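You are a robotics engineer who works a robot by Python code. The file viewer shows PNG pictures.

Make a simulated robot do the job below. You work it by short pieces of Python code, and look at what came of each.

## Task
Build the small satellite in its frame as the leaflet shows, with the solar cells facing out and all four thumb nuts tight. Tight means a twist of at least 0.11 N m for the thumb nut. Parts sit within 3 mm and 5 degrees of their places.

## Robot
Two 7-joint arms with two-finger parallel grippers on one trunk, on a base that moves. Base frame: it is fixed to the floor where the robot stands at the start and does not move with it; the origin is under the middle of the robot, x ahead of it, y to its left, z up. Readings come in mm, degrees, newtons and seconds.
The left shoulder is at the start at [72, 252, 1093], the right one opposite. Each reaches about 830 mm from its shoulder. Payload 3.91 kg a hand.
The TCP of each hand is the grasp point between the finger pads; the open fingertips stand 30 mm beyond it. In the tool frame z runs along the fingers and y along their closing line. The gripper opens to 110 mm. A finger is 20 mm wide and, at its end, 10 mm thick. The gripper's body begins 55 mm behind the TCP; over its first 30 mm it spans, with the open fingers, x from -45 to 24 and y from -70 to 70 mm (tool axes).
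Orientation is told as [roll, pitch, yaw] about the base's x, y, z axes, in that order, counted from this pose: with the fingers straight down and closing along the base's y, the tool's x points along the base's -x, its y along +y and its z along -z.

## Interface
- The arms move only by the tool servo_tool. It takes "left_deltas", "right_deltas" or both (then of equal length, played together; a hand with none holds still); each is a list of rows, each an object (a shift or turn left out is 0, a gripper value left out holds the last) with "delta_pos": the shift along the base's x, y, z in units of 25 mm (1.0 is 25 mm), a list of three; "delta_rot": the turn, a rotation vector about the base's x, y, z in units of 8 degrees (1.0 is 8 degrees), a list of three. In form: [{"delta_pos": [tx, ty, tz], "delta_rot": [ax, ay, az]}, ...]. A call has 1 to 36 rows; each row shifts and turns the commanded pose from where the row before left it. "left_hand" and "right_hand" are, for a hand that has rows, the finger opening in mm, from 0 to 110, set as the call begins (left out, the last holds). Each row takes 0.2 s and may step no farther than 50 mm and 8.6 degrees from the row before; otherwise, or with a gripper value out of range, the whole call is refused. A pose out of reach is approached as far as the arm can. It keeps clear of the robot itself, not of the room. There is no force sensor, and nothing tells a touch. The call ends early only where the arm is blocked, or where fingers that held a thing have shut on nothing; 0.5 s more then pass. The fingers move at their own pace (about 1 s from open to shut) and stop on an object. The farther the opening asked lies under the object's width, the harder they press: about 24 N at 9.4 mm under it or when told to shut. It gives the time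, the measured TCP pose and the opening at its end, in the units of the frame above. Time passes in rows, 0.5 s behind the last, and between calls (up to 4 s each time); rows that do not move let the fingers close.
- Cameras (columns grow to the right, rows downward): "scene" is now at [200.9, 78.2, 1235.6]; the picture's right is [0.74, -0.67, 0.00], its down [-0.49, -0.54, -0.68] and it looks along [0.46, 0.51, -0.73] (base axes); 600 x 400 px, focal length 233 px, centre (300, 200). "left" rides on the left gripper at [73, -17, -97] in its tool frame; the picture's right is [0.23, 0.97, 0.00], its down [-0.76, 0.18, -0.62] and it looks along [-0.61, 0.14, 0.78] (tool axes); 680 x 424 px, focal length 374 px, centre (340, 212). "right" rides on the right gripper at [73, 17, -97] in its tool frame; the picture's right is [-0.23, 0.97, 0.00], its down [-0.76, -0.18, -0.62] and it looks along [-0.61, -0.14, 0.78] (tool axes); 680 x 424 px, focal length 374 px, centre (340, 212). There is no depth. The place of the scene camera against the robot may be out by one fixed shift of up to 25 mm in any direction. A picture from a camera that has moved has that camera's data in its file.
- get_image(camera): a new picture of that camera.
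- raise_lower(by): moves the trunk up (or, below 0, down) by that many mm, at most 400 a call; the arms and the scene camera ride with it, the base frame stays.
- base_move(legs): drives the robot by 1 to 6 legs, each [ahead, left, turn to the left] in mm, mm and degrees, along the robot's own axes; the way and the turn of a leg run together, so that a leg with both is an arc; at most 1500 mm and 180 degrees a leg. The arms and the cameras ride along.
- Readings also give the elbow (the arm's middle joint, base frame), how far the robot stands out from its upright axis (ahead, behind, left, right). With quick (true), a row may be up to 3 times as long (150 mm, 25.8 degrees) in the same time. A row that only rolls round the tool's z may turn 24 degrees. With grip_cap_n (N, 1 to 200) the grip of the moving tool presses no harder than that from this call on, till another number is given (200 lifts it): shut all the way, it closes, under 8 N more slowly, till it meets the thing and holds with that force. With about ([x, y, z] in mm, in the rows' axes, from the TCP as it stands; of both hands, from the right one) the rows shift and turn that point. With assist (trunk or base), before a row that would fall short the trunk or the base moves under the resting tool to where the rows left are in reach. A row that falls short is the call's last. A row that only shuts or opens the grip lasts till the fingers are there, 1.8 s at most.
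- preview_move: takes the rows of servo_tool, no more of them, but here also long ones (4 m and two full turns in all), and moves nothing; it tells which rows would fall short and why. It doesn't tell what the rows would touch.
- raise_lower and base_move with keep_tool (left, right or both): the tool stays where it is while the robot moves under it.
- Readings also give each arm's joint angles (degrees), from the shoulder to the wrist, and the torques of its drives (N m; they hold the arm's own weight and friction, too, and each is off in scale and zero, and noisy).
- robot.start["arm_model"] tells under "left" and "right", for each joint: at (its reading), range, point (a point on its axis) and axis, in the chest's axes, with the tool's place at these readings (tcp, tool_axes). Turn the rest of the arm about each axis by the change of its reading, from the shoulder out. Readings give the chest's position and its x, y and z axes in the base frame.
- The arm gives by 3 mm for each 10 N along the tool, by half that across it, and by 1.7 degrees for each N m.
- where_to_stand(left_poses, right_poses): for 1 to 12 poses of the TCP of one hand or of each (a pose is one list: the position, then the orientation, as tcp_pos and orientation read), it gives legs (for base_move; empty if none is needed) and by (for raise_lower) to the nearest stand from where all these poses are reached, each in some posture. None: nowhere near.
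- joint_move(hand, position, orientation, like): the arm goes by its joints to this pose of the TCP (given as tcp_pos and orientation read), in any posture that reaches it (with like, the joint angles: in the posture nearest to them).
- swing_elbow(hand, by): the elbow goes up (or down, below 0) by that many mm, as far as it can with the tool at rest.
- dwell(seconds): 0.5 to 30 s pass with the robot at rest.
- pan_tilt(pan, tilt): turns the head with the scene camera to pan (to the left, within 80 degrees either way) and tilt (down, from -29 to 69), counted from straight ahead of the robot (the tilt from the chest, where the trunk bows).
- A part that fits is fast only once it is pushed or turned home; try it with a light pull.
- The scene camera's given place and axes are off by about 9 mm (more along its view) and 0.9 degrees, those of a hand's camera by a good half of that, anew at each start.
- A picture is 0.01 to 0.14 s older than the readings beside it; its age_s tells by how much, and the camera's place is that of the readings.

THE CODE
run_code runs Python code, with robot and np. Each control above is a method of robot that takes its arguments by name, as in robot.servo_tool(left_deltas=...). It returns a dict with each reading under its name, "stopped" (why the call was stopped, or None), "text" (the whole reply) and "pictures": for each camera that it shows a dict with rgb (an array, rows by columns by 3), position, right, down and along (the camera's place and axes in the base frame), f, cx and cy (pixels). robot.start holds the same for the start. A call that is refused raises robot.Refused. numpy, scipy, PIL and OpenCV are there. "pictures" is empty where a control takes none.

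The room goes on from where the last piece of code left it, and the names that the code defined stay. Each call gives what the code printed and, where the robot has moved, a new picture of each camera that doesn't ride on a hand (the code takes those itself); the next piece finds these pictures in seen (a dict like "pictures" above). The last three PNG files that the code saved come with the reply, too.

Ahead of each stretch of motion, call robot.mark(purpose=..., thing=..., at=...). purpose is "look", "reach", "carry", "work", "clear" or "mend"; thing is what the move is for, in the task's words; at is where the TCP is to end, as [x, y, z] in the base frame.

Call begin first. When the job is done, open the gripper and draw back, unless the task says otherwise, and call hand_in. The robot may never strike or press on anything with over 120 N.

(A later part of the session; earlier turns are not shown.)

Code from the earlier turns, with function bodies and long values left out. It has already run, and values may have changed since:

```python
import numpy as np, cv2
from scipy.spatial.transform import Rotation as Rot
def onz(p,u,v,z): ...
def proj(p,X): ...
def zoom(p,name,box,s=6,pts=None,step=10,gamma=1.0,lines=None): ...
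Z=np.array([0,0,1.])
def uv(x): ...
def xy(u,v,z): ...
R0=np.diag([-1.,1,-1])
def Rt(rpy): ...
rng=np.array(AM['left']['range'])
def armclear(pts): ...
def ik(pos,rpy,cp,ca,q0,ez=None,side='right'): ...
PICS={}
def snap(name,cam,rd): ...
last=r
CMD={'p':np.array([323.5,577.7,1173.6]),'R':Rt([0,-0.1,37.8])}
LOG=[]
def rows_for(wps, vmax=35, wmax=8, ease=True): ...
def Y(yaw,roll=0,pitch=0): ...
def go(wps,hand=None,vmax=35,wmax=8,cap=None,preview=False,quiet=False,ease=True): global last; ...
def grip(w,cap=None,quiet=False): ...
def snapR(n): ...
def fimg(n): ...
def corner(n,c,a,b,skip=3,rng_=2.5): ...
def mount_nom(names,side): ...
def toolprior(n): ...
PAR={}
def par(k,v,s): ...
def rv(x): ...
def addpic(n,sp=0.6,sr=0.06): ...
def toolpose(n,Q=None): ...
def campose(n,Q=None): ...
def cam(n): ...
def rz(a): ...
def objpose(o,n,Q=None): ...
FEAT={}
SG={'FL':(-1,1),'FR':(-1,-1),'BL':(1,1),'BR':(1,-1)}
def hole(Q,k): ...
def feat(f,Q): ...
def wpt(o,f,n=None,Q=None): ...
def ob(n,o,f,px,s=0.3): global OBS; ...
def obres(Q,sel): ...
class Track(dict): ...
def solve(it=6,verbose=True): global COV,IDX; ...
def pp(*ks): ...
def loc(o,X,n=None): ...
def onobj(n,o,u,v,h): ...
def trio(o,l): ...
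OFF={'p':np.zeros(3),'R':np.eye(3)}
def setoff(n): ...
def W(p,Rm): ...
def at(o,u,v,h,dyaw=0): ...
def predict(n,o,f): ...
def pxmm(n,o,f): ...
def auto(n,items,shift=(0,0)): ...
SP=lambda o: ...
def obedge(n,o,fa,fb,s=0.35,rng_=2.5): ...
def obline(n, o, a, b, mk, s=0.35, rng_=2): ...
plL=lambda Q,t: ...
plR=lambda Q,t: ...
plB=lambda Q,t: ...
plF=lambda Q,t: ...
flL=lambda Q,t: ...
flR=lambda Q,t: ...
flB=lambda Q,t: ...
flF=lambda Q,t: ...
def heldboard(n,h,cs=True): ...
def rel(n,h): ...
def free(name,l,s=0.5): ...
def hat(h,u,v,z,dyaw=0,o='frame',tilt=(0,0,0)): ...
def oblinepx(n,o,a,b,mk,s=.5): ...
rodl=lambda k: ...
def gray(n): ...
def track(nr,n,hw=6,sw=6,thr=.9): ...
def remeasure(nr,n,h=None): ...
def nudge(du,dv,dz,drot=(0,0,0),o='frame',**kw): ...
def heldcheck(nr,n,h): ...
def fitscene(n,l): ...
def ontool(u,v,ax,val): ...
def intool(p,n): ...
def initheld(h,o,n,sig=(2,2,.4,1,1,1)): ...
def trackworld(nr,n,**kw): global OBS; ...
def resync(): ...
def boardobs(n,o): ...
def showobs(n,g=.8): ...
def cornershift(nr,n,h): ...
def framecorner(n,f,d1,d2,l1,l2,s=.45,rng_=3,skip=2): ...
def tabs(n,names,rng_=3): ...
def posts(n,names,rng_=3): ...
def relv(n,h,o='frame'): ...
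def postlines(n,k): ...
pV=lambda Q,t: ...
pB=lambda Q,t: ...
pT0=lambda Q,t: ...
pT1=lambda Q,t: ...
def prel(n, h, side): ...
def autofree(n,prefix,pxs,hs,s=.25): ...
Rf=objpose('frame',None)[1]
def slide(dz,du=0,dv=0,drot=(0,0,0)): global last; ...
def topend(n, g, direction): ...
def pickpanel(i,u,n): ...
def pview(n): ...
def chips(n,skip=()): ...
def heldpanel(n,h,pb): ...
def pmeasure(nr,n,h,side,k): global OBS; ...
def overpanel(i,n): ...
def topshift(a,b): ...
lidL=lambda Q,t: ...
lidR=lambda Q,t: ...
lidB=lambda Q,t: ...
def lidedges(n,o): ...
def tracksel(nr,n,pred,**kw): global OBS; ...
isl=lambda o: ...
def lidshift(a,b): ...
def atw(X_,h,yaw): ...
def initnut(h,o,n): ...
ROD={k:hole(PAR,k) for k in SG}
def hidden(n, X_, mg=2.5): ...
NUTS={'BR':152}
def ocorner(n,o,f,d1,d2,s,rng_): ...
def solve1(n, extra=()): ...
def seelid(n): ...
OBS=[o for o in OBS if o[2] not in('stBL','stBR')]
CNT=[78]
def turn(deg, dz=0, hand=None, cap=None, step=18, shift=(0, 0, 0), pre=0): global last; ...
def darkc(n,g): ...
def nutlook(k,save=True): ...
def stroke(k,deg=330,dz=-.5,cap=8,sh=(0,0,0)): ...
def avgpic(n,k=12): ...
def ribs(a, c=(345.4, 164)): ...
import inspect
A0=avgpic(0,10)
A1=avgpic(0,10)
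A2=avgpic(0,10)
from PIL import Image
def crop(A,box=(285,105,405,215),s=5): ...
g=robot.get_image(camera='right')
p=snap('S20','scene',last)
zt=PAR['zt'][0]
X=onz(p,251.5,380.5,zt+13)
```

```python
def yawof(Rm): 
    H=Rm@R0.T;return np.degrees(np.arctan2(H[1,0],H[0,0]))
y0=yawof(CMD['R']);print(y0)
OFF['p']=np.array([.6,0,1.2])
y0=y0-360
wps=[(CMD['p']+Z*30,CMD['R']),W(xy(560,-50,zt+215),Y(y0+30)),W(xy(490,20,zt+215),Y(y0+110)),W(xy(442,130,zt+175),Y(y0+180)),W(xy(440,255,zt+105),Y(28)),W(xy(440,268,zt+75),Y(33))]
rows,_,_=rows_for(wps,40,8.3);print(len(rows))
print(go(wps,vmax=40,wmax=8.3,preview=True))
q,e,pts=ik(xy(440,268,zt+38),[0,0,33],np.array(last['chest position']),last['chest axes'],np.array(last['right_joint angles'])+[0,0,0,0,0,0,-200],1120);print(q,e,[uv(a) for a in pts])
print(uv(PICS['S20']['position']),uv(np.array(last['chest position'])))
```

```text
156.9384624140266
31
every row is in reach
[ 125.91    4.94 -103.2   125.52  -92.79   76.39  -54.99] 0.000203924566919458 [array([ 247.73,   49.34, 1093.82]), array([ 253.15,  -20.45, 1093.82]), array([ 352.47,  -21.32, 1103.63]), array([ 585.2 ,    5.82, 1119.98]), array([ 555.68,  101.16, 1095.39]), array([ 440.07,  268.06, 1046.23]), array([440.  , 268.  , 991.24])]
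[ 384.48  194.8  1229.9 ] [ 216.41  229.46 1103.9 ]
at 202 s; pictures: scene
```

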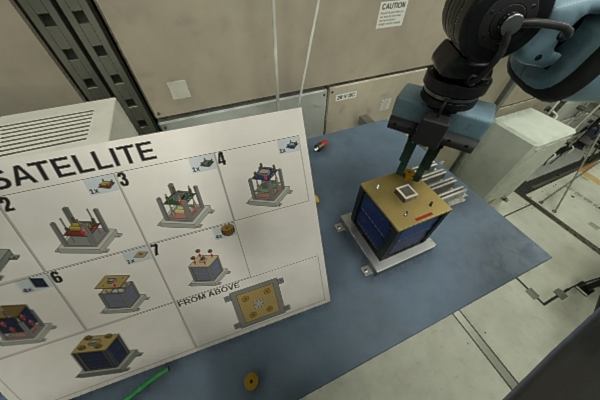

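```python
Uv=np.array([np.cos(np.radians(33.3)),np.sin(np.radians(33.3)),0]);Vv=np.array([-Uv[1],Uv[0],0])
cp0=np.array(last['chest position']);ca0=np.array(last['chest axes']);b0=np.array([*last['robot x, y, heading'][:2],0]);q00=np.array(last['right_joint angles'])+[0,0,0,0,0,0,-200]
def stand(du,dv,dth=0,dz=0):
    Rz_=rz(dth);return b0+Uv*du+Vv*dv+Rz_@(cp0-b0)+Z*dz,(Rz_@ca0.T).T
print('elbow z history',[ (int(l[2]['right_elbow'][2]),int(l[2]['right_tcp_pos'][2])) for l in LOG[::4]])
for du,dv in[(0,0),(-60,0),(-100,0),(0,100),(-60,60),(-60,120),(-100,100),(-120,150),(-150,60)]:
    cp,ca=stand(du,dv);s=''
    for nm,X,yw in[('n3',xy(440,268,zt+38),33),('n2',xy(445,410,zt+38),33),('FR',xy(525,-63,zt+163),33),('BL',xy(587,-9,zt+163),33)]:
        cl=[]
        for ez in(1040,1120):
            q,e,pts=ik(X,[0,0,yw],cp,ca,q00,ez);cl.append(int(armclear(pts)))
        s+=' | %s e%.0f cl%s J4 %d J2 %d J7 %d'%(nm,e,cl,q[3],q[1],q[6])
    print(du,dv,s)
print(rng)
```

```text
elbow z history [(1251, 1165), (1088, 856), (1139, 989), (1107, 881), (1136, 957), (1139, 991), (1115, 907), (1137, 989), (1127, 937), (1155, 1051), (1102, 958), (1124, 1048), (1101, 956), (1157, 1049), (1157, 1045), (1092, 932), (1152, 1046), (1075, 857), (1117, 975), (1069, 855), (1114, 981)]
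0 0  | n3 e0 cl[60, 84] J4 125 J2 4 J7 -54 | n2 e0 cl[61, 100] J4 95 J2 -17 J7 -63 | FR e0 cl[228, 228] J4 138 J2 77 J7 -113 | BL e0 cl[159, 159] J4 126 J2 61 J7 -109
-60 0  | n3 e0 cl[99, 121] J4 117 J2 9 J7 -67 | n2 e0 cl[105, 134] J4 88 J2 -14 J7 -73 | FR e0 cl[228, 228] J4 126 J2 70 J7 -118 | BL e0 cl[159, 159] J4 113 J2 56 J7 -117
-100 0  | n3 e0 cl[122, 144] J4 111 J2 10 J7 -75 | n2 e0 cl[127, 157] J4 82 J2 -13 J7 -81 | FR e0 cl[228, 228] J4 117 J2 66 J7 -122 | BL e0 cl[159, 159] J4 104 J2 52 J7 -122
0 100  | n3 e0 cl[69, 89] J4 141 J2 22 J7 -56 | n2 e0 cl[37, 74] J4 117 J2 -1 J7 -57 | FR e0 cl[228, 228] J4 131 J2 94 J7 -135 | BL e0 cl[159, 159] J4 124 J2 77 J7 -127
-60 60  | n3 e0 cl[104, 124] J4 127 J2 19 J7 -68 | n2 e0 cl[92, 122] J4 101 J2 -4 J7 -70 | FR e0 cl[228, 228] J4 123 J2 79 J7 -130 | BL e0 cl[159, 159] J4 112 J2 64 J7 -126
-60 120  | n3 e0 cl[116, 135] J4 134 J2 31 J7 -72 | n2 e0 cl[86, 117] J4 113 J2 5 J7 -68 | FR e0 cl[228, 228] J4 118 J2 85 J7 -141 | BL e0 cl[159, 159] J4 110 J2 71 J7 -136
-100 100  | n3 e0 cl[134, 153] J4 125 J2 28 J7 -78 | n2 e0 cl[114, 141] J4 103 J2 3 J7 -76 | FR e0 cl[228, 228] J4 112 J2 78 J7 -140 | BL e0 cl[159, 159] J4 102 J2 64 J7 -136
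-120 150  | n3 e0 cl[156, 161] J4 126 J2 38 J7 -86 | n2 e0 cl[126, 151] J4 108 J2 12 J7 -79 | FR e0 cl[228, 228] J4 103 J2 79 J7 -150 | BL e0 cl[159, 159] J4 93 J2 65 J7 -146
-150 60  | n3 e0 cl[153, 161] J4 111 J2 21 J7 -86 | n2 e0 cl[146, 157] J4 86 J2 -2 J7 -87 | FR e0 cl[228, 228] J4 104 J2 67 J7 -137 | BL e0 cl[159, 159] J4 90 J2 53 J7 -137
[[ -66.  170.]
 [ -23.  147.]
 [-147.  147.]
 [   2.  144.]
 [-164.  164.]
 [-115.  115.]
 [-172.  172.]]
at 202 s; pictures: none, as the robot has not moved
```

```python
p=snap('L20','left',last)
Image.fromarray(p['rgb']).save('a.png')
a=PICS['R4']['rgb'];Image.fromarray(a).resize((1360,848),Image.BICUBIC).save('b.png')
Image.fromarray(np.vstack([np.hstack([PICS['S0']['rgb'],PICS['S1']['rgb']]),np.hstack([PICS['S2a']['rgb'],PICS['S2']['rgb']])])).save('c.png')
for k in['S0','S1','S2a','S2','L20','R4']: print(k,PICS[k]['position'],PICS[k]['along'])
print([k for k in PICS if k[0]=='L'])
```

```text
S0 [ 200.9   78.2 1235.6] [ 0.46  0.51 -0.73]
S1 [ 204.9  181.7 1220.9] [ 0.35  0.45 -0.82]
S2a [  78.6  433.1 1221. ] [ 0.11  0.56 -0.82]
S2 [ 159.4  359.5 1229.7] [ 0.63  0.11 -0.77]
L20 [ -44.5  760.6 1244.8] [ 0.39  0.48 -0.78]
R4 [ 421.9  535.6 1261.7] [ 0.58  0.23 -0.78]
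['L0', 'L1', 'L2', 'L3', 'L20']
at 202 s; pictures: a.png, b.png, c.png
```

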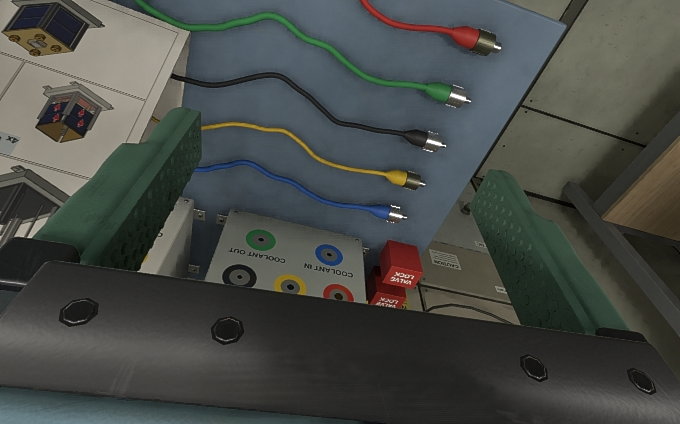

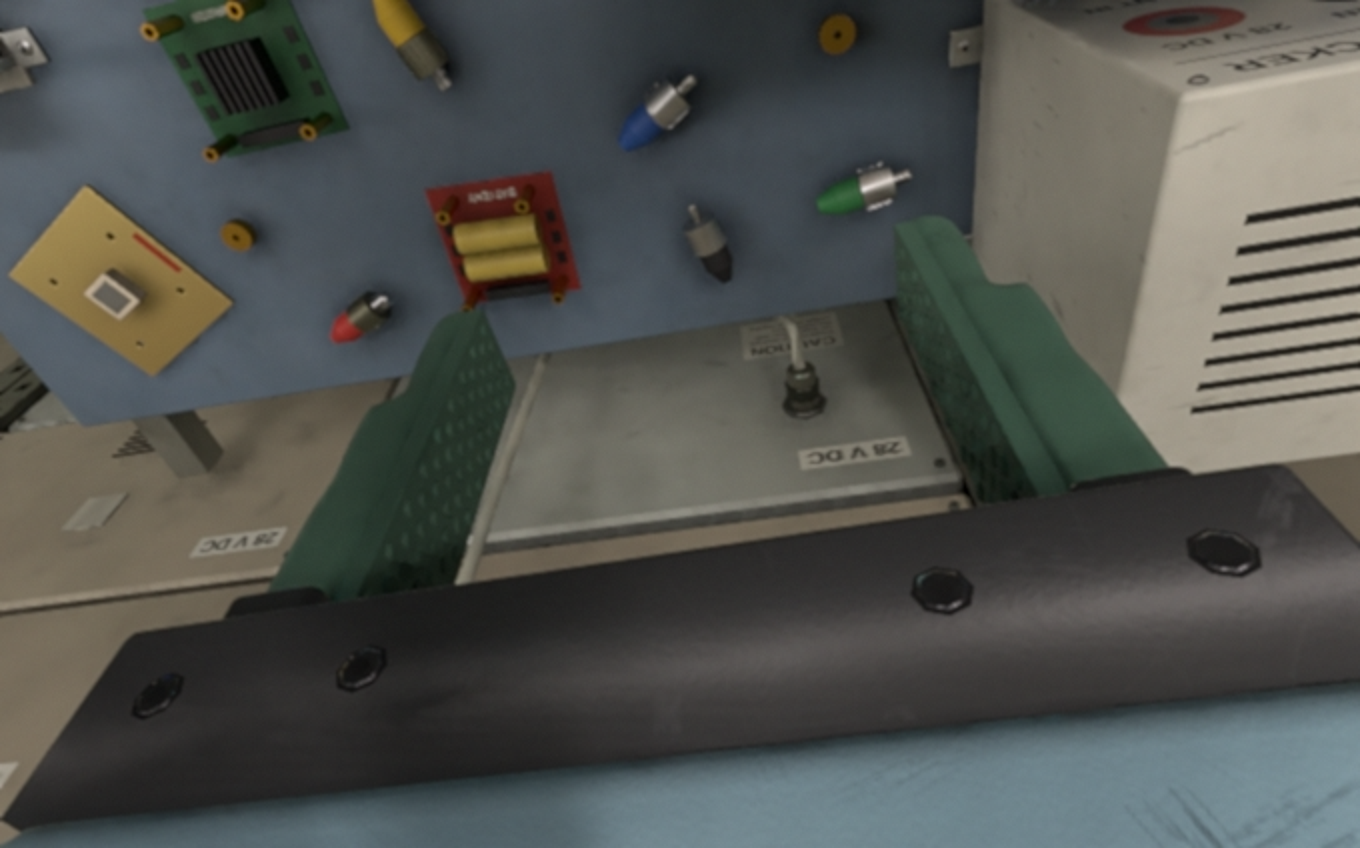

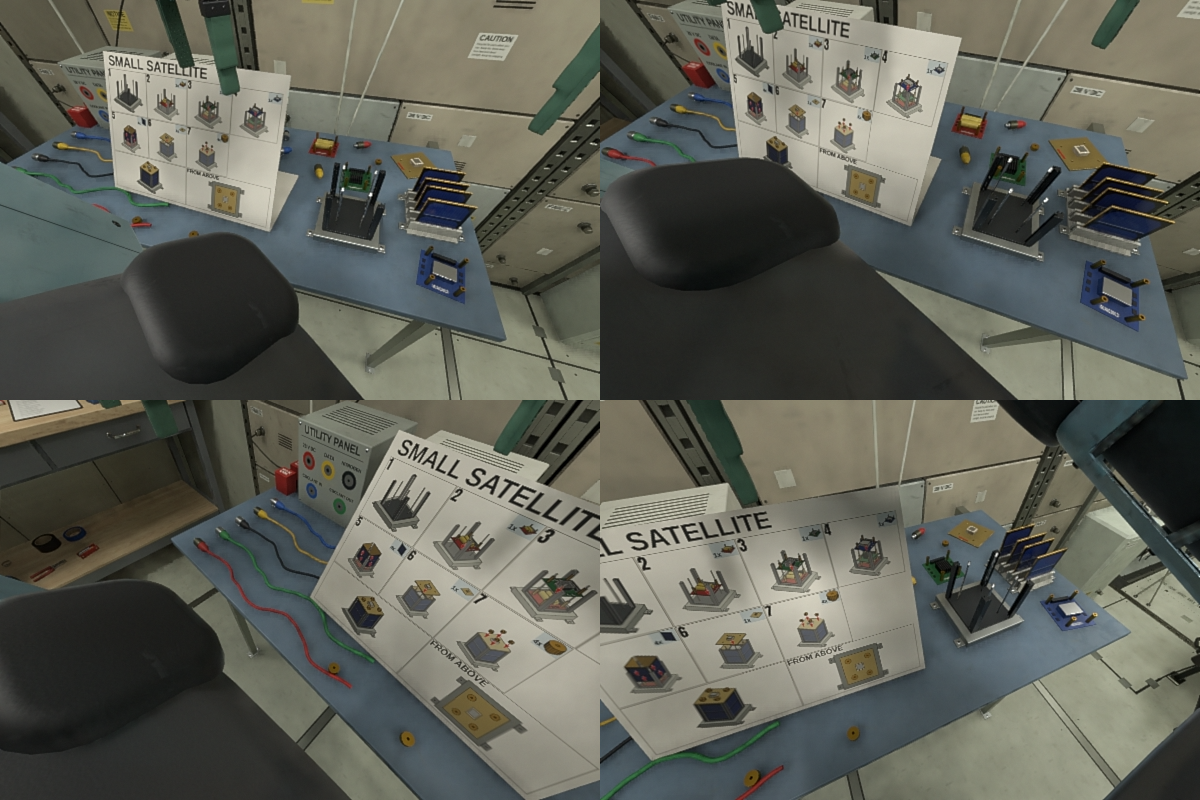

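```python
X4=onz(cam('R4'),419,17.5,zt+13);print(uv(X4))
def rpyof(Rm): return Rot.from_matrix(Rm@R0.T).as_euler('xyz',degrees=True)
print(rpyof(Rt([10,20,30])))
def tilted(dyaw,tilt):
    # wrist leans toward the side opposite the camera
    return Rt([0,tilt,33.3+dyaw])
print(uv(-tilted(-90,30)[:,2]*100))
res=[]
for du,dv,dth in[(0,0,0),(0,-100,0),(0,-200,0),(0,-280,0),(0,-200,20),(0,-280,20),(0,-350,30)]:
    cp,ca=stand(du,dv,dth);s=''
    for dyaw,tl in[(-90,0),(-90,20),(-60,20),(-90,30),(-60,30),(-70,40)]:
        Rm=tilted(dyaw,tl);P=X4-Z*6-Rm[:,2]*26;cl=[]
        for ez in(1070,1200,1290):
            q,e,pts=ik(P,rpyof(Rm),cp,ca,q00+[0,0,0,-50,0,0,100],ez);cl.append(int(armclear(pts)) if e<1 else -1)
        s+=' |%d,%d %s'%(dyaw,tl,cl)
    q,e,pts=ik(xy(525,-63,zt+163),[0,0,33],cp,ca,q00,1110);q2,e2,_=ik(xy(587,-9,zt+163),[0,0,33],cp,ca,q00,1110)
    print(du,dv,dth,s,'FR J4',int(q[3]),int(e),'BL',int(q2[3]),int(e2))
```

```text
[742.46 277.03 831.25]
[10. 20. 30.]
[  0.  -50.   86.6]
0 0 0  |-90,0 [26, 43, 43] |-90,20 [59, 44, 45] |-60,20 [63, 52, 52] |-90,30 [76, 43, 42] |-60,30 [83, 52, 52] |-70,40 [106, 67, 67] FR J4 138 0 BL 126 0
0 -100 0  |-90,0 [2, 7, -1] |-90,20 [57, 31, 31] |-60,20 [49, 23, 23] |-90,30 [78, 38, 38] |-60,30 [70, 40, -1] |-70,40 [105, 70, 70] FR J4 137 0 BL 122 0
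0 -200 0  |-90,0 [-1, -1, -1] |-90,20 [-1, -1, -1] |-60,20 [-1, -1, -1] |-90,30 [61, 47, -1] |-60,30 [-1, -1, -1] |-70,40 [-1, -1, -1] FR J4 130 0 BL 113 0
0 -280 0  |-90,0 [-1, -1, -1] |-90,20 [-1, -1, -1] |-60,20 [-1, -1, -1] |-90,30 [-1, -1, -1] |-60,30 [-1, -1, -1] |-70,40 [-1, -1, -1] FR J4 120 0 BL 101 0
0 -200 20  |-90,0 [45, 39, 39] |-90,20 [86, 58, 58] |-60,20 [96, 68, 68] |-90,30 [102, 67, 67] |-60,30 [119, 86, 86] |-70,40 [140, 105, 105] FR J4 143 16 BL 132 0
0 -280 20  |-90,0 [-1, -1, -1] |-90,20 [69, 39, 39] |-60,20 [-1, -1, -1] |-90,30 [93, 60, 60] |-60,30 [-1, -1, -1] |-70,40 [127, 101, 101] FR J4 138 0 BL 121 0
0 -350 30  |-90,0 [-1, -1, -1] |-90,20 [71, 45, 45] |-60,20 [-1, -1, -1] |-90,30 [97, 67, 67] |-60,30 [-1, -1, -1] |-70,40 [133, 110, 110] FR J4 136 0 BL 120 0
at 202 s; pictures: none, as the robot has not moved
```

```python
tgt=CMD['p']+Z*60
robot.mark(purpose="clear",thing="thumb nut",at=[float(a) for a in tgt])
r=grip(24)
assert r['right_width']>20
r=go([(CMD['p']+Z*20,CMD['R']),(tgt,rz(24)@CMD['R'])],vmax=20)
assert r['stopped'] is None
e=np.array(r['right_tcp_pos'])-100*Uv+80*Vv
robot.mark(purpose="reach",thing="thumb nut",at=[float(a) for a in e])
bef=dict(r)
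r=robot.base_move(legs=[[-93.6,87.4,0]]);last=r;print(r['text'])
```

```text
t 202.6 stopped None tcp [527.9, 263.8, 980.5] uv [586.05 -69.34 980.5 ] ori [0.1, 0.3, 157.4] w 23.6
  q [133.4, 71.5, -89.9, 126.1, -79.5, 97.9, 115.6] tq [10.52, -2.37, 9.81, -1.88, -0.11, 0.11, 0.1] elbow uv [ 408.85 -316.9  1123.8 ] chest [54.9, 310.6, 1103.9]
  extra {"right joints allow a turn about the tool's z of": [50.0, -280.0]}
  meas-cmd [-0.46 -0.35  3.42] rot [-0.26, -0.24, 0.46]
t 204.2 stopped None tcp [528.0, 264.4, 1040.6] uv [ 586.47  -68.9  1040.6 ] ori [-0.1, 0.3, -179.0] w 23.6
  q [139.9, 69.3, -86.0, 122.2, -72.2, 104.8, 92.2] tq [10.75, -3.49, 9.52, -2.9, -0.06, 0.1, 0.12] elbow uv [ 412.52 -310.94 1144.4 ] chest [55.3, 309.3, 1102.4]
  extra {"right joints allow a turn about the tool's z of": [80.0, -260.0]}
  meas-cmd [-0.36  0.25  3.52] rot [0.06, -0.32, 0.06]
t: 206.0
left_tcp_pos: [-124.8, 830.5, 1147.4]
left_orientation: [0.0, -0.1, 37.8]
left_width: 110.0
left_joint angles: [49.8, 119.6, 6.7, 115.0, 127.8, -101.0, 25.4]
left_joint torques: [4.01, 10.66, 5.9, -3.8, 0.0, 0.09, 0.14]
left_elbow: [-413.6, 744.1, 1262.6]
right_tcp_pos: [399.8, 277.4, 1040.3]
right_orientation: [-0.1, 0.4, -179.1]
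right_width: 23.6
right_joint angles: [139.8, 69.3, -86.0, 122.3, -72.2, 104.7, 92.3]
right_joint torques: [10.56, -2.91, 9.44, -2.56, -0.14, 0.11, 0.11]
right_elbow: [390.9, -19.3, 1144.2]
trunk travel left (down, up): [-356.0, 158.0]
robot x, y, heading: [-114.0, 290.7, 37.7]
stands out: [471.0, 305.0, 619.0, 620.0]
chest position: [-72.4, 323.5, 1101.9]
chest axes: [[0.683, 0.5283, -0.5045], [-0.6121, 0.7908, -0.0006], [0.3986, 0.3092, 0.8634]]
head pan, tilt: [-28.0, 50.0]
at 206 s; pictures: scene
```

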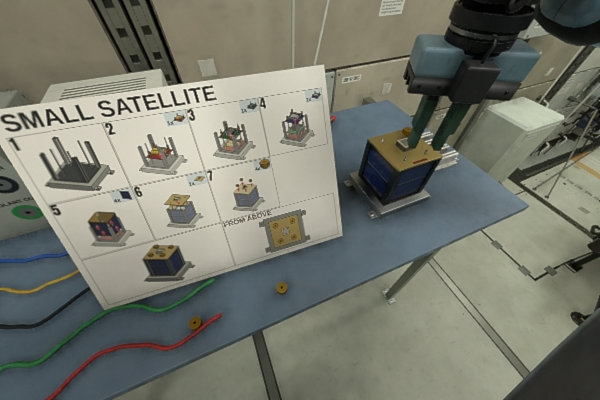

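```python
resync();OFF['p']=np.array([.6,0,1.0])
p=snap('S21','scene',last)
for nm,px,h in[('n3',(282.5,288),13),('n2',(194,323),13),('nut1',(407.5,128.5),137),('leafBR',(343,236),0),('leafTR',(323,65),263),('leafBL',(103,309),0)]:
    print(nm,uv(onz(p,*px,zt+h)))
y0=yawof(CMD['R']);print(y0)
wps=[W(xy(455,70,zt+210),Y(y0+80)),W(xy(440,170,zt+165),Y(y0+160)),W(xy(440,255,zt+105),Y(26)),W(xy(440,268,zt+75),Y(33))]
t=go(wps,vmax=40,wmax=8.3,preview=True);print(t)
if 'every row' in t:
    robot.mark(purpose="reach",thing="thumb nut",at=[float(a) for a in xy(440,268,zt+38)])
    r=go(wps,hand=34,vmax=40,wmax=8.3)
    snapR('R96');addpic('R96');CNT[0]=96
    Image.fromarray(PICS['R96']['rgb']).resize((1360,848),Image.BICUBIC).save('a.png')
```

```text
n3 [423.7  247.71 831.25]
n2 [428.05 392.14 831.25]
nut1 [583.36 -96.6  955.25]
leafBR [477.45  96.37 818.25]
leafTR [ 644.15   79.08 1081.25]
leafBL [514.39 531.19 818.25]
-179.1
every row is in reach
t 211.9 stopped None tcp [219.6, 466.7, 893.1] uv [439.77 269.51 893.1 ] ori [-0.2, -0.3, 32.6] w 33.8
  q [116.6, 26.6, -88.0, 124.2, -92.8, 92.4, -77.3] tq [14.31, -0.11, 10.13, 0.25, -0.18, -0.01, 0.14] elbow uv [ 473.38  -39.24 1072.6 ] chest [-71.9, 323.4, 1101.6]
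  extra {"right joints allow a turn about the tool's z of": [250.0, -90.0]}
  meas-cmd [-0.42  1.13  0.85] rot [-0.17, 0.03, -0.16]
at 212 s; pictures: scene, a.png
```

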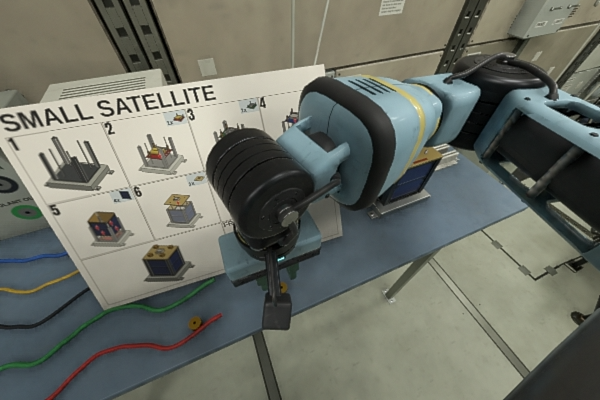

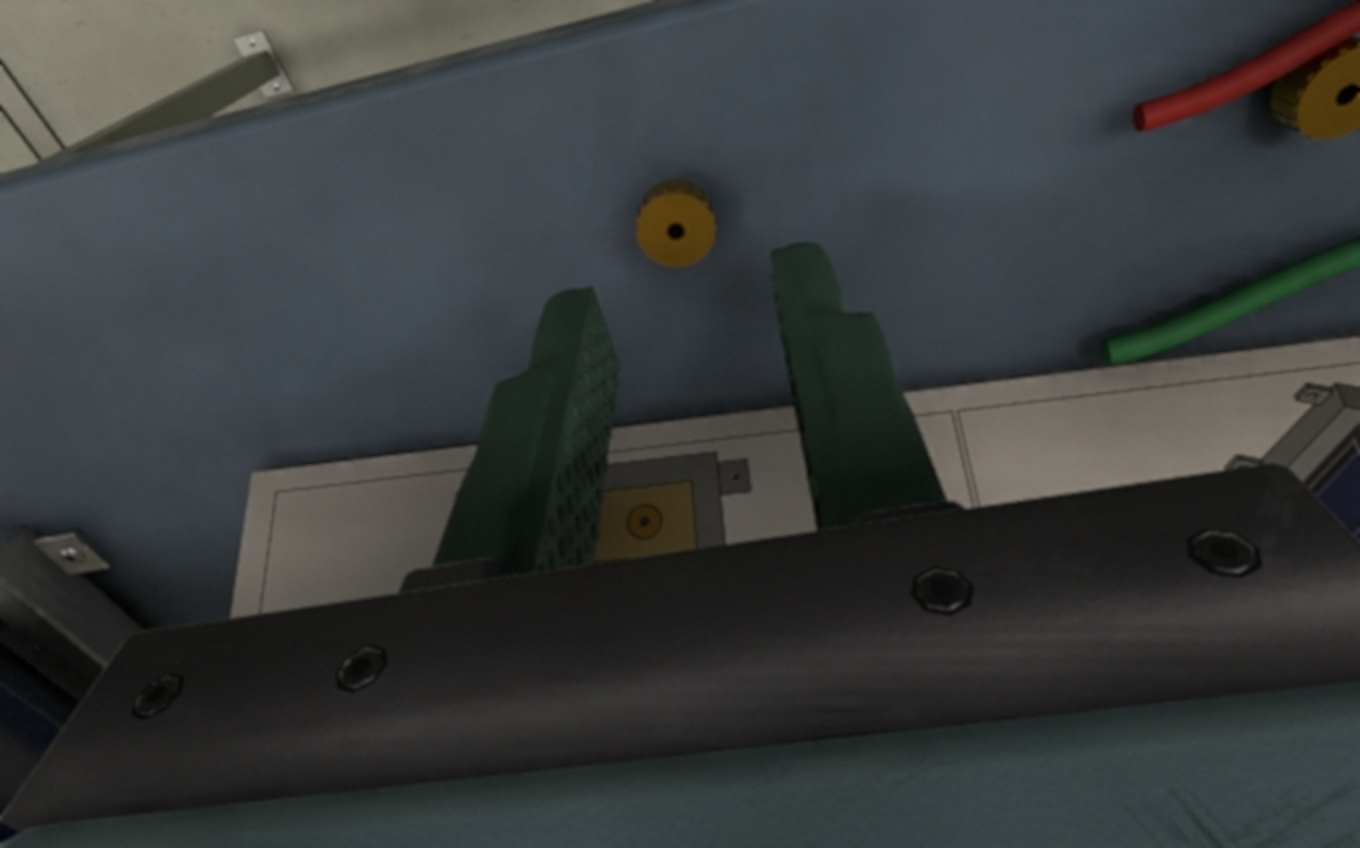

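```python
n='R96';X=onz(cam(n),338,115.5,zt+13);print(X,uv(X))
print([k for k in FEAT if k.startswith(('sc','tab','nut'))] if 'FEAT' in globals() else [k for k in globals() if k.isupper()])
print(set((o[1],o[2]) for o in OBS if o[1]=='frame'))
print(pxmm)
for nm,px,h in[('n2',(674,47),13),('cable end',(569,59),3.5),('cable',(640,32),3.5),('cable',(678,9),3.5),('leafBR',(126,236),2),('leaf',(660,170),2)]: print(nm,uv(onz(cam(n),*px,zt+h)))
par('nut3',[X[0],X[1],0],np.array([20,20,.01]));print(auto(n,[('nut3','nut')]));solve1(n,['nut3']);print(PAR['nut3'])
c=cam(n);N=np.array([*PAR['nut3'][:2],zt+13]);th=np.linspace(0,6.28,13)
pts=proj(c,N+9*np.stack([np.cos(th),np.sin(th),0*th],1));print(pts.min(0),pts.max(0))
zoom(PICS[n],'a.png',(300,80,380,145),12,gamma=.6)
zoom(PICS[n],'b.png',(0,250,80,310),12,gamma=.6)
```

```text
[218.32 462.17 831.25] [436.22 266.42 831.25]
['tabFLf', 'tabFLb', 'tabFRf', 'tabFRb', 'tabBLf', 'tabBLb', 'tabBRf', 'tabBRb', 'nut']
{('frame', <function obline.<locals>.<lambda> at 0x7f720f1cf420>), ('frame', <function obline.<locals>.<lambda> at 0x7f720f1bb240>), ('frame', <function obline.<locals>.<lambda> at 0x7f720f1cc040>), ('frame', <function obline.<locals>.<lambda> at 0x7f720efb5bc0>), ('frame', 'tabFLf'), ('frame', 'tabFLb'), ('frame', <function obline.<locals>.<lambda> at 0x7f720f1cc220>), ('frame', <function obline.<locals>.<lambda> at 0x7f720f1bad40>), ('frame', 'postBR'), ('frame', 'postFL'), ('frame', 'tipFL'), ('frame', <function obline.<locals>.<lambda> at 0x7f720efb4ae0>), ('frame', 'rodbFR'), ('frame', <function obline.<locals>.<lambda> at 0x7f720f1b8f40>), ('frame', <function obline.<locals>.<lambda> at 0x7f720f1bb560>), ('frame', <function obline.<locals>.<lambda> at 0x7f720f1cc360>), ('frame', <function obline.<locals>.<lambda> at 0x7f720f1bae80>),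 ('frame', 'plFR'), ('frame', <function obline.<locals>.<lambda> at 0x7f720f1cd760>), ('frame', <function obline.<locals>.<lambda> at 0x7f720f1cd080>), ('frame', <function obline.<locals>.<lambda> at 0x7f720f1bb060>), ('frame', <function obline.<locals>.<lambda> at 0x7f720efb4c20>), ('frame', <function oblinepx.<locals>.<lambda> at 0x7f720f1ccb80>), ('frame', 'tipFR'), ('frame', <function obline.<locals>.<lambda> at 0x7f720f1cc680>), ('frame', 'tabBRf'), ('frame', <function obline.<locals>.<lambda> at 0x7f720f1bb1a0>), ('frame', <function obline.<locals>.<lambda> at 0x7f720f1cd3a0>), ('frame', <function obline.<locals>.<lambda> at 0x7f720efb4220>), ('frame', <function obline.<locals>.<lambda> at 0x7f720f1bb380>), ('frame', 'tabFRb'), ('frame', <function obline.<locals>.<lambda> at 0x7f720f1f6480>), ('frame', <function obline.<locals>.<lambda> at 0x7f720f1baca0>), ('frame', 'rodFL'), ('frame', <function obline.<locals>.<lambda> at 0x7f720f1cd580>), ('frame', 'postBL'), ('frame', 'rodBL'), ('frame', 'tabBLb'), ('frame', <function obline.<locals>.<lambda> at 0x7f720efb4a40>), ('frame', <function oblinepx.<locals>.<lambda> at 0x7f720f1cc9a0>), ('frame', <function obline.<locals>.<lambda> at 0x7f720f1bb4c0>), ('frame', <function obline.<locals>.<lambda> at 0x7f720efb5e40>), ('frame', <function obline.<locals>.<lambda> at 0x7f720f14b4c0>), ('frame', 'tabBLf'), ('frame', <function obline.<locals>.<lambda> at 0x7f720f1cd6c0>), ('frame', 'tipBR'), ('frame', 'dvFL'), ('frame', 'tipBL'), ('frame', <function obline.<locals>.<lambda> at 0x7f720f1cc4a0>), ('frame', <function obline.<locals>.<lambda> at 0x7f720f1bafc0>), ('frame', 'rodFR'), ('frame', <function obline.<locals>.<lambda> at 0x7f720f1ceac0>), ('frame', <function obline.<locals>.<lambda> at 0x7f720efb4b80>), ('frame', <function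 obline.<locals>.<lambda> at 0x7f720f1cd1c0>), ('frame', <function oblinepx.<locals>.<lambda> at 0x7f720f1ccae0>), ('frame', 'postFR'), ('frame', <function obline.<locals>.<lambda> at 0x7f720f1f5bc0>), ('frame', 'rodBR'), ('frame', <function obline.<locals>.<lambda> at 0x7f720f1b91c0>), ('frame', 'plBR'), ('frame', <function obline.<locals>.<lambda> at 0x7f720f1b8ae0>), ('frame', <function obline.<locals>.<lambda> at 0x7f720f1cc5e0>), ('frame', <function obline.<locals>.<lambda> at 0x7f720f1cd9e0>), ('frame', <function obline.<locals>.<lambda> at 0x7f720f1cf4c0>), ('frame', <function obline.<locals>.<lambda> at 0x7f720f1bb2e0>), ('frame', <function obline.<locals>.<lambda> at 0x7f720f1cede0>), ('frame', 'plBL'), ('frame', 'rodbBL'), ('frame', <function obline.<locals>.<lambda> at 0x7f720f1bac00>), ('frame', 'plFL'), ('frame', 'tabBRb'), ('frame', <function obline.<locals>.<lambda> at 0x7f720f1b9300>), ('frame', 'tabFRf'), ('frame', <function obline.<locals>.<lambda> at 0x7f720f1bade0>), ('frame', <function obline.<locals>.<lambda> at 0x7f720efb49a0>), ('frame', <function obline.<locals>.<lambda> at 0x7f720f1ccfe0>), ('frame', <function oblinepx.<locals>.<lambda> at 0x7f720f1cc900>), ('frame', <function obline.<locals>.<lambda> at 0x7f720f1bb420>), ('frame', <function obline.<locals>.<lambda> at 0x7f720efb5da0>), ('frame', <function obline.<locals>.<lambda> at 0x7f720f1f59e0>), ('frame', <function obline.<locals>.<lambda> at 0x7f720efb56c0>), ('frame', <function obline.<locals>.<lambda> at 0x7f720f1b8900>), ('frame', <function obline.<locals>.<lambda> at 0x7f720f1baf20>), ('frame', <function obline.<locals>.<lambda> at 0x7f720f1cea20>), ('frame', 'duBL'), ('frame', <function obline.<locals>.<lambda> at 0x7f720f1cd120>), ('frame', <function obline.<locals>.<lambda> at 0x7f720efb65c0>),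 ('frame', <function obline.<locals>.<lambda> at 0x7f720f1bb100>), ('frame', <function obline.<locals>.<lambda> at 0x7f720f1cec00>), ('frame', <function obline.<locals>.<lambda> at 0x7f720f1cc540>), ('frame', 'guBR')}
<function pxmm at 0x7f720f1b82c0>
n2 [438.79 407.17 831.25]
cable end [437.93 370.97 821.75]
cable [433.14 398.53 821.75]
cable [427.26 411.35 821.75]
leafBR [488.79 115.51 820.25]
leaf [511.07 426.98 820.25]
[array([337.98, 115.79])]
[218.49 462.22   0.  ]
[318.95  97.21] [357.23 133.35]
at 212 s; pictures: a.png, b.png
```

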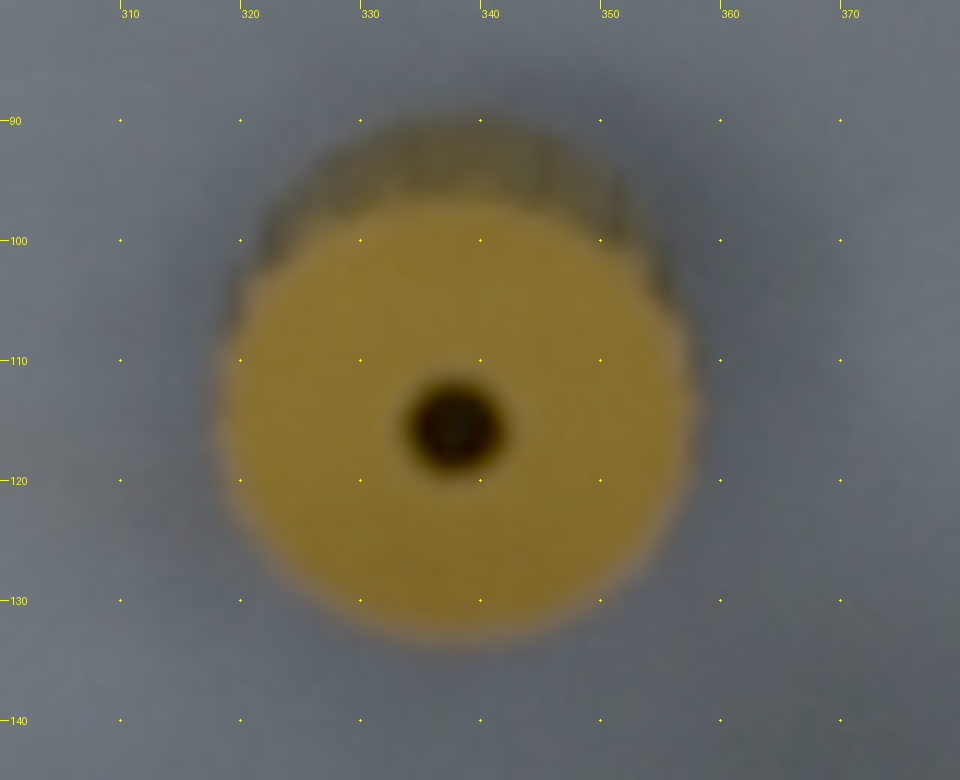

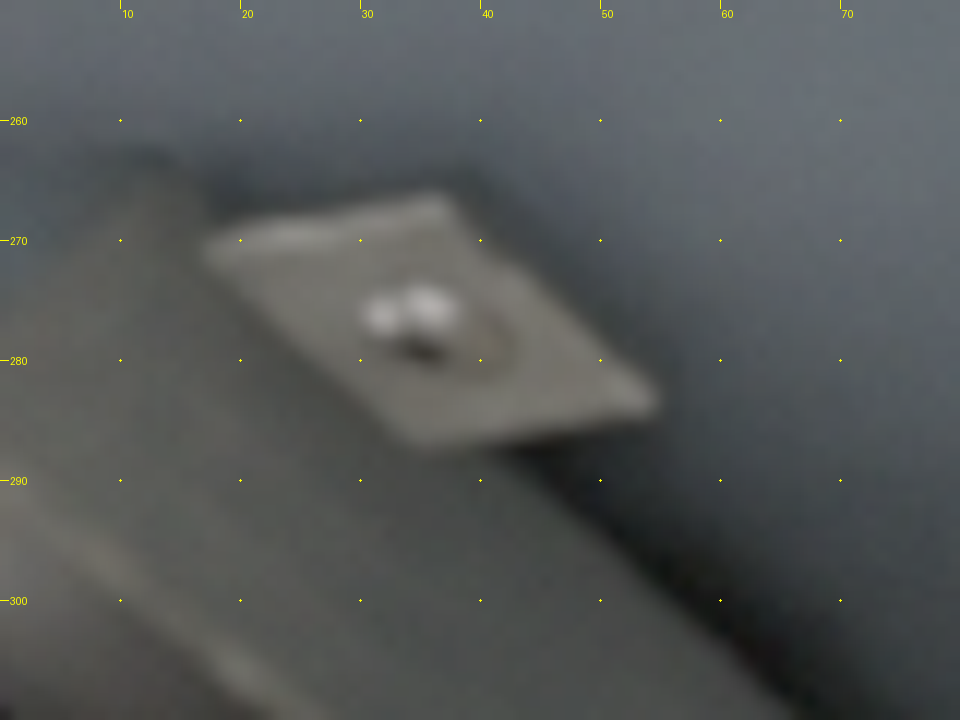

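```python
print([predict('R96','frame',f) for f in('tabFLf','tabFLb')])
setoff('R96');N=PAR['nut3']
r=go([atw(N,55,33),atw(N,37.5,33)],vmax=15)
def newpic():
    CNT[0]+=1;n='R%d'%CNT[0];snapR(n);addpic(n);return n
n=newpic();print(predict(n,'nut3','nut'),auto(n,[('nut3','nut')]));solve1(n)
t,Rm=toolpose(n);print('nut in hand',(Rm@R0).T@(objpose('nut3',n)[0]-t))
zoom(PICS[n],'a.png',(245,85,445,235),5,gamma=.6)
```

```text
[array([ 36.48, 265.52]), array([ 54.44, 282.48])]
off [-0.03  0.87  0.98] [-0.2   0.01 -0.19]
t 213.1 stopped None tcp [218.3, 460.4, 855.4] uv [435.23 264.95 855.4 ] ori [-0.3, -0.3, 33.0] w 33.8
  q [112.8, 27.1, -91.4, 124.6, -98.6, 90.1, -77.7] tq [14.06, -0.26, 9.84, 0.59, -0.16, 0.02, 0.04] elbow uv [ 471.25  -40.11 1048.9 ] chest [-71.9, 323.4, 1101.6]
  extra {"right joints allow a turn about the tool's z of": [250.0, -90.0]}
  meas-cmd [-0.22 -0.95  0.63] rot [-0.29, -0.4, -0.19]
[348.93 164.19] [array([346.14, 163.98])]
nut in hand [ -0.05   0.44 -37.16]
at 213 s; pictures: scene, a.png
```

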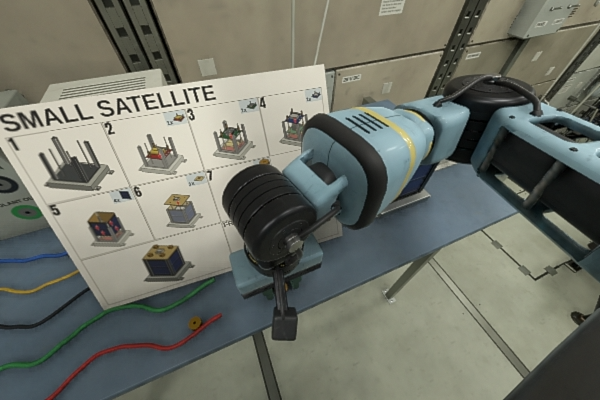

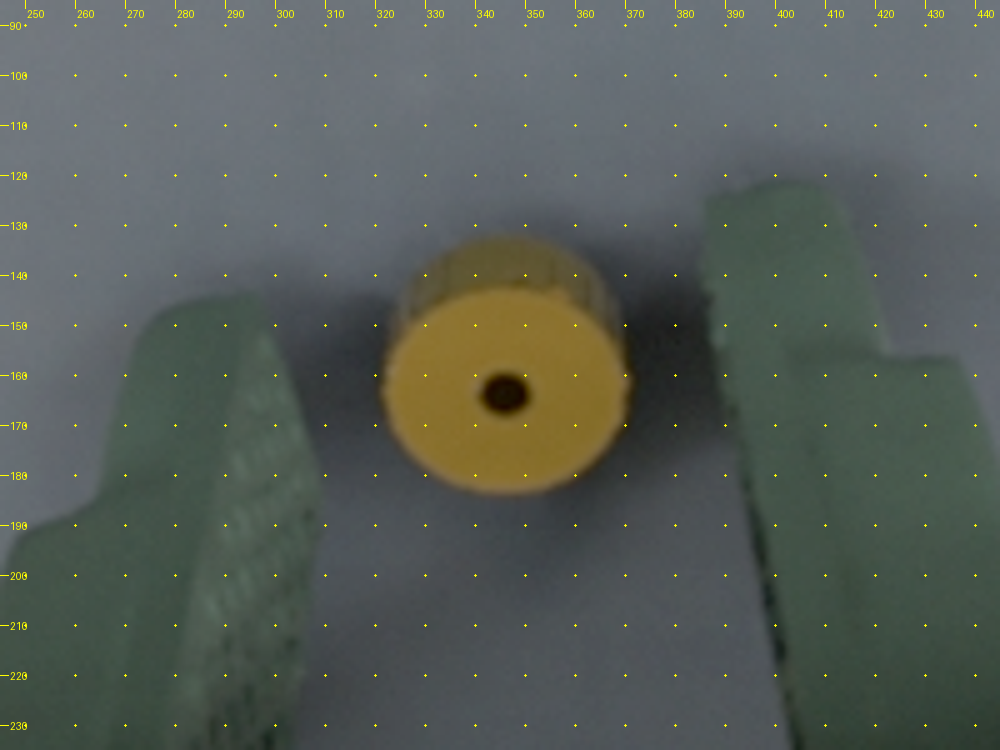

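```python
r=grip(8,cap=10)
n=newpic();print(auto(n,[('nut3','nut')]));solve1(n);initnut('heldn3','nut3',n);print(PAR['heldn3'])
assert 14<r['right_width']<20
OFF['p']=np.array([.3,-.8,1.0]);OFF['R']=np.eye(3)
k='FR';dy=28
tg=hat('heldn3',*ROD[k],139,dy)
wps=[atw(N,75,33),W(xy(440,215,zt+140),Y(37)),W(xy(450,110,zt+195),Y(45)),hat('heldn3',ROD[k][0]-20,ROD[k][1]+30,158,dy-3),hat('heldn3',*ROD[k],152,dy),tg]
t=go(wps,vmax=35,preview=True);print(t)
assert 'every row' in t
robot.mark(purpose="carry",thing="thumb nut",at=[float(a) for a in hat('heldn3',*ROD[k],127,dy)[0]])
r=go(wps,vmax=35)
def heldlook(h,k,save=True):
    n=newpic();c=seelid(n);px=auto(n,[(h,'nut')]);solve1(n,[h]);setoff(n)
    t,Rm=objpose(h,n);d=loc('frame',t)-[*ROD[k],0]
    print(n,c,'px',px,'held',PAR[h],'nut-rod',d,'axis',Rf.T@Rm[:,2]*57.3,'T',PAR['T'+n])
    if save: zoom(PICS[n],'a.png',(225,55,465,275),4,gamma=.7)
    return n,d
n,d=heldlook('heldn3',k)
showobs(n) if False else None
Image.fromarray(PICS[n]['rgb']).resize((1360,848),Image.BICUBIC).save('b.png')
```

```text
t 214.4 stopped None tcp [218.4, 460.4, 855.1] uv [435.31 264.9  855.1 ] ori [-0.2, -0.2, 33.0] w 16.9
  q [112.7, 27.1, -91.4, 124.5, -98.5, 90.0, -77.8] tq [14.13, -0.11, 10.17, 0.56, -0.03, 0.06, 0.07] elbow uv [ 471.25  -40.11 1048.9 ] chest [-71.9, 323.4, 1101.6]
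  extra {"right joints allow a turn about the tool's z of": [250.0, -90.0]}
  meas-cmd [-0.12 -0.95  0.33] rot [-0.26, -0.27, -0.19]
[array([345.12, 164.49])]
[ -0.08  -0.   -36.84   0.     0.     0.  ]
every row is in reach
t 217.7 stopped None tcp [473.5, 237.2, 992.8] uv [525.98 -61.71 992.8 ] ori [-0.1, -0.2, 61.0] w 16.9
  q [118.5, 75.2, -71.6, 113.7, -83.7, 105.2, -163.9] tq [10.43, -0.01, 10.2, -1.19, -0.15, 0.01, 0.08] elbow uv [ 289.72 -246.9  1095.  ] chest [-72.1, 323.4, 1101.9]
  extra {"right joints allow a turn about the tool's z of": [330.0, 0.0]}
  meas-cmd [ 0.11  0.66 -0.29] rot [0.13, -0.18, 0.07]
off [-0.24  0.72 -0.16] [ 0.16 -0.12 -0.01]
R99 (10, np.float64(0.5820212545428001)) px [array([345.34, 164.89])] held [  0.14   0.01 -36.81  -0.     0.     0.  ] nut-rod [  0.68   1.73 137.87] axis [-0.18 -0.07 57.3 ] T [-0.25  0.15  0.33 -0.01  0.03 -0.02]
at 218 s; pictures: scene, a.png, b.png
```

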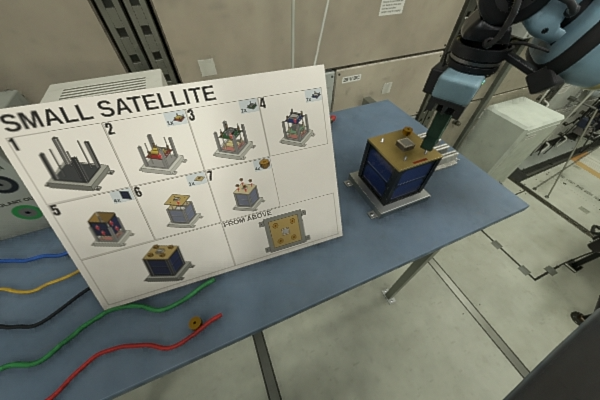

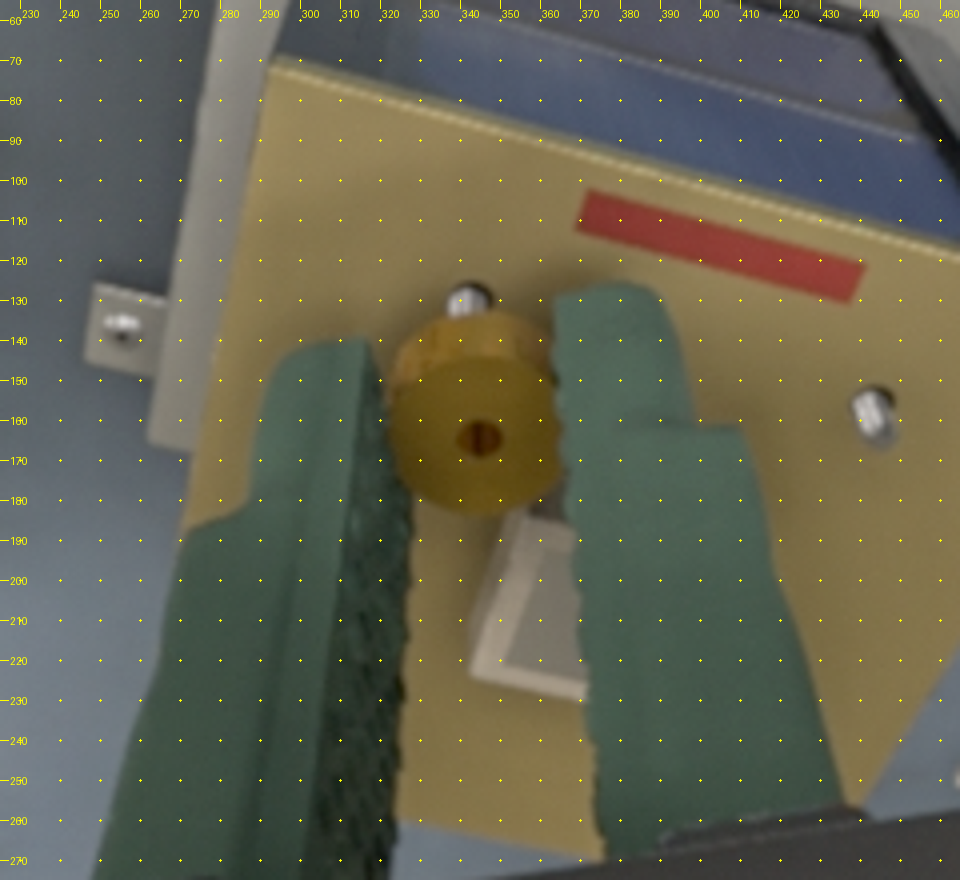

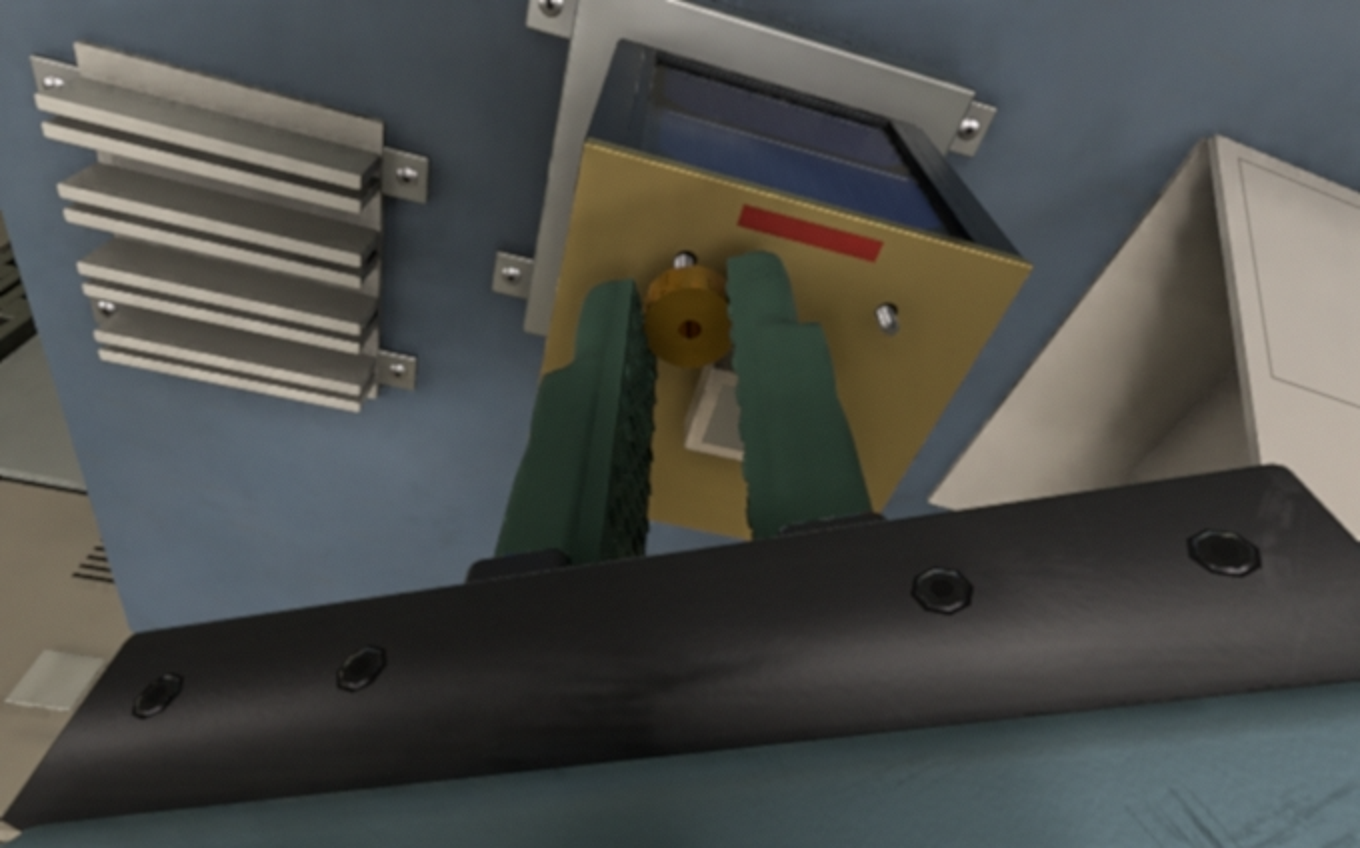

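```python
r=nudge(-.5,-1.3,-3.8,vmax=3,quiet=True)
n,d=heldlook('heldn3',k)
```

```text
off [-0.16  0.82  0.75] [ 0.17 -0.08 -0.07]
R100 (10, np.float64(0.5263021593249778)) px [array([345.46, 164.94])] held [  0.17   0.05 -36.81  -0.     0.     0.  ] nut-rod [  0.29   0.53 134.98] axis [-0.16 -0.1  57.3 ] T [0.87 1.08 0.81 0.   0.01 0.  ]
at 219 s; pictures: scene, a.png
```

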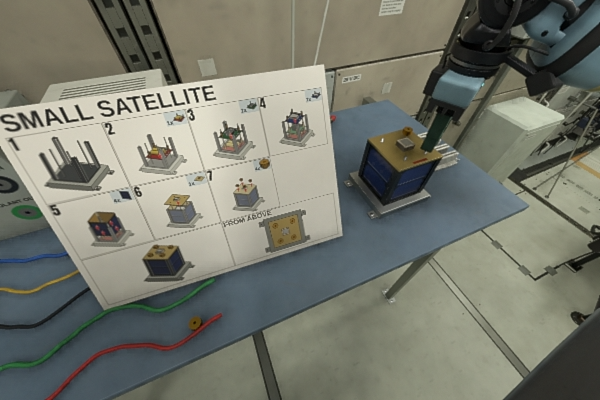

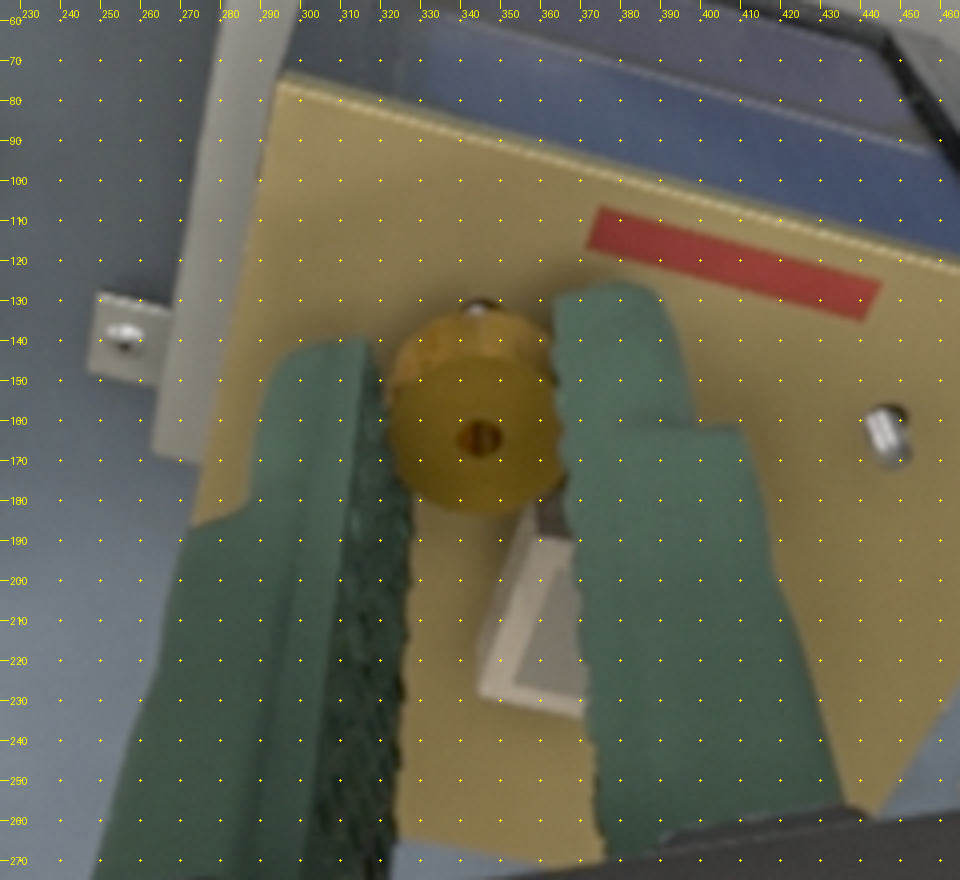

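```python
r=go([(CMD['p']+Rf@np.array([-.3,-.5,-2]),CMD['R']),(CMD['p']+Rf@np.array([-.3,-.5,-8.5]),CMD['R'])],vmax=2)
NUTS[k]=140
print(nutlook(k))
n='R%d'%CNT[0]
# block corners in frame coordinates
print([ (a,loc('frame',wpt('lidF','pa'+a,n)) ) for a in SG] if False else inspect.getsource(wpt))
```

```text
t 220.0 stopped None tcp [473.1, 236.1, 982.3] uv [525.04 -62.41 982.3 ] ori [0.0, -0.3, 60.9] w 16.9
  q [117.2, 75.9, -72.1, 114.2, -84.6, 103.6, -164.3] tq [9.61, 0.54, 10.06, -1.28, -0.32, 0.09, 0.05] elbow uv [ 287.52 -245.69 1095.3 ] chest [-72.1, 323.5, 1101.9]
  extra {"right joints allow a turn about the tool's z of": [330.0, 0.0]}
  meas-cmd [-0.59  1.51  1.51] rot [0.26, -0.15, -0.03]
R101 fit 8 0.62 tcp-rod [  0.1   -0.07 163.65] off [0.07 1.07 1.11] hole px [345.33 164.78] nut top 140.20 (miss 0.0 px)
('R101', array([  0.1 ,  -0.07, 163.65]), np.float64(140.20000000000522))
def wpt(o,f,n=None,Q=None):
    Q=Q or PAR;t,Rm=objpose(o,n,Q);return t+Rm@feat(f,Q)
at 220 s; pictures: scene, a.png
```

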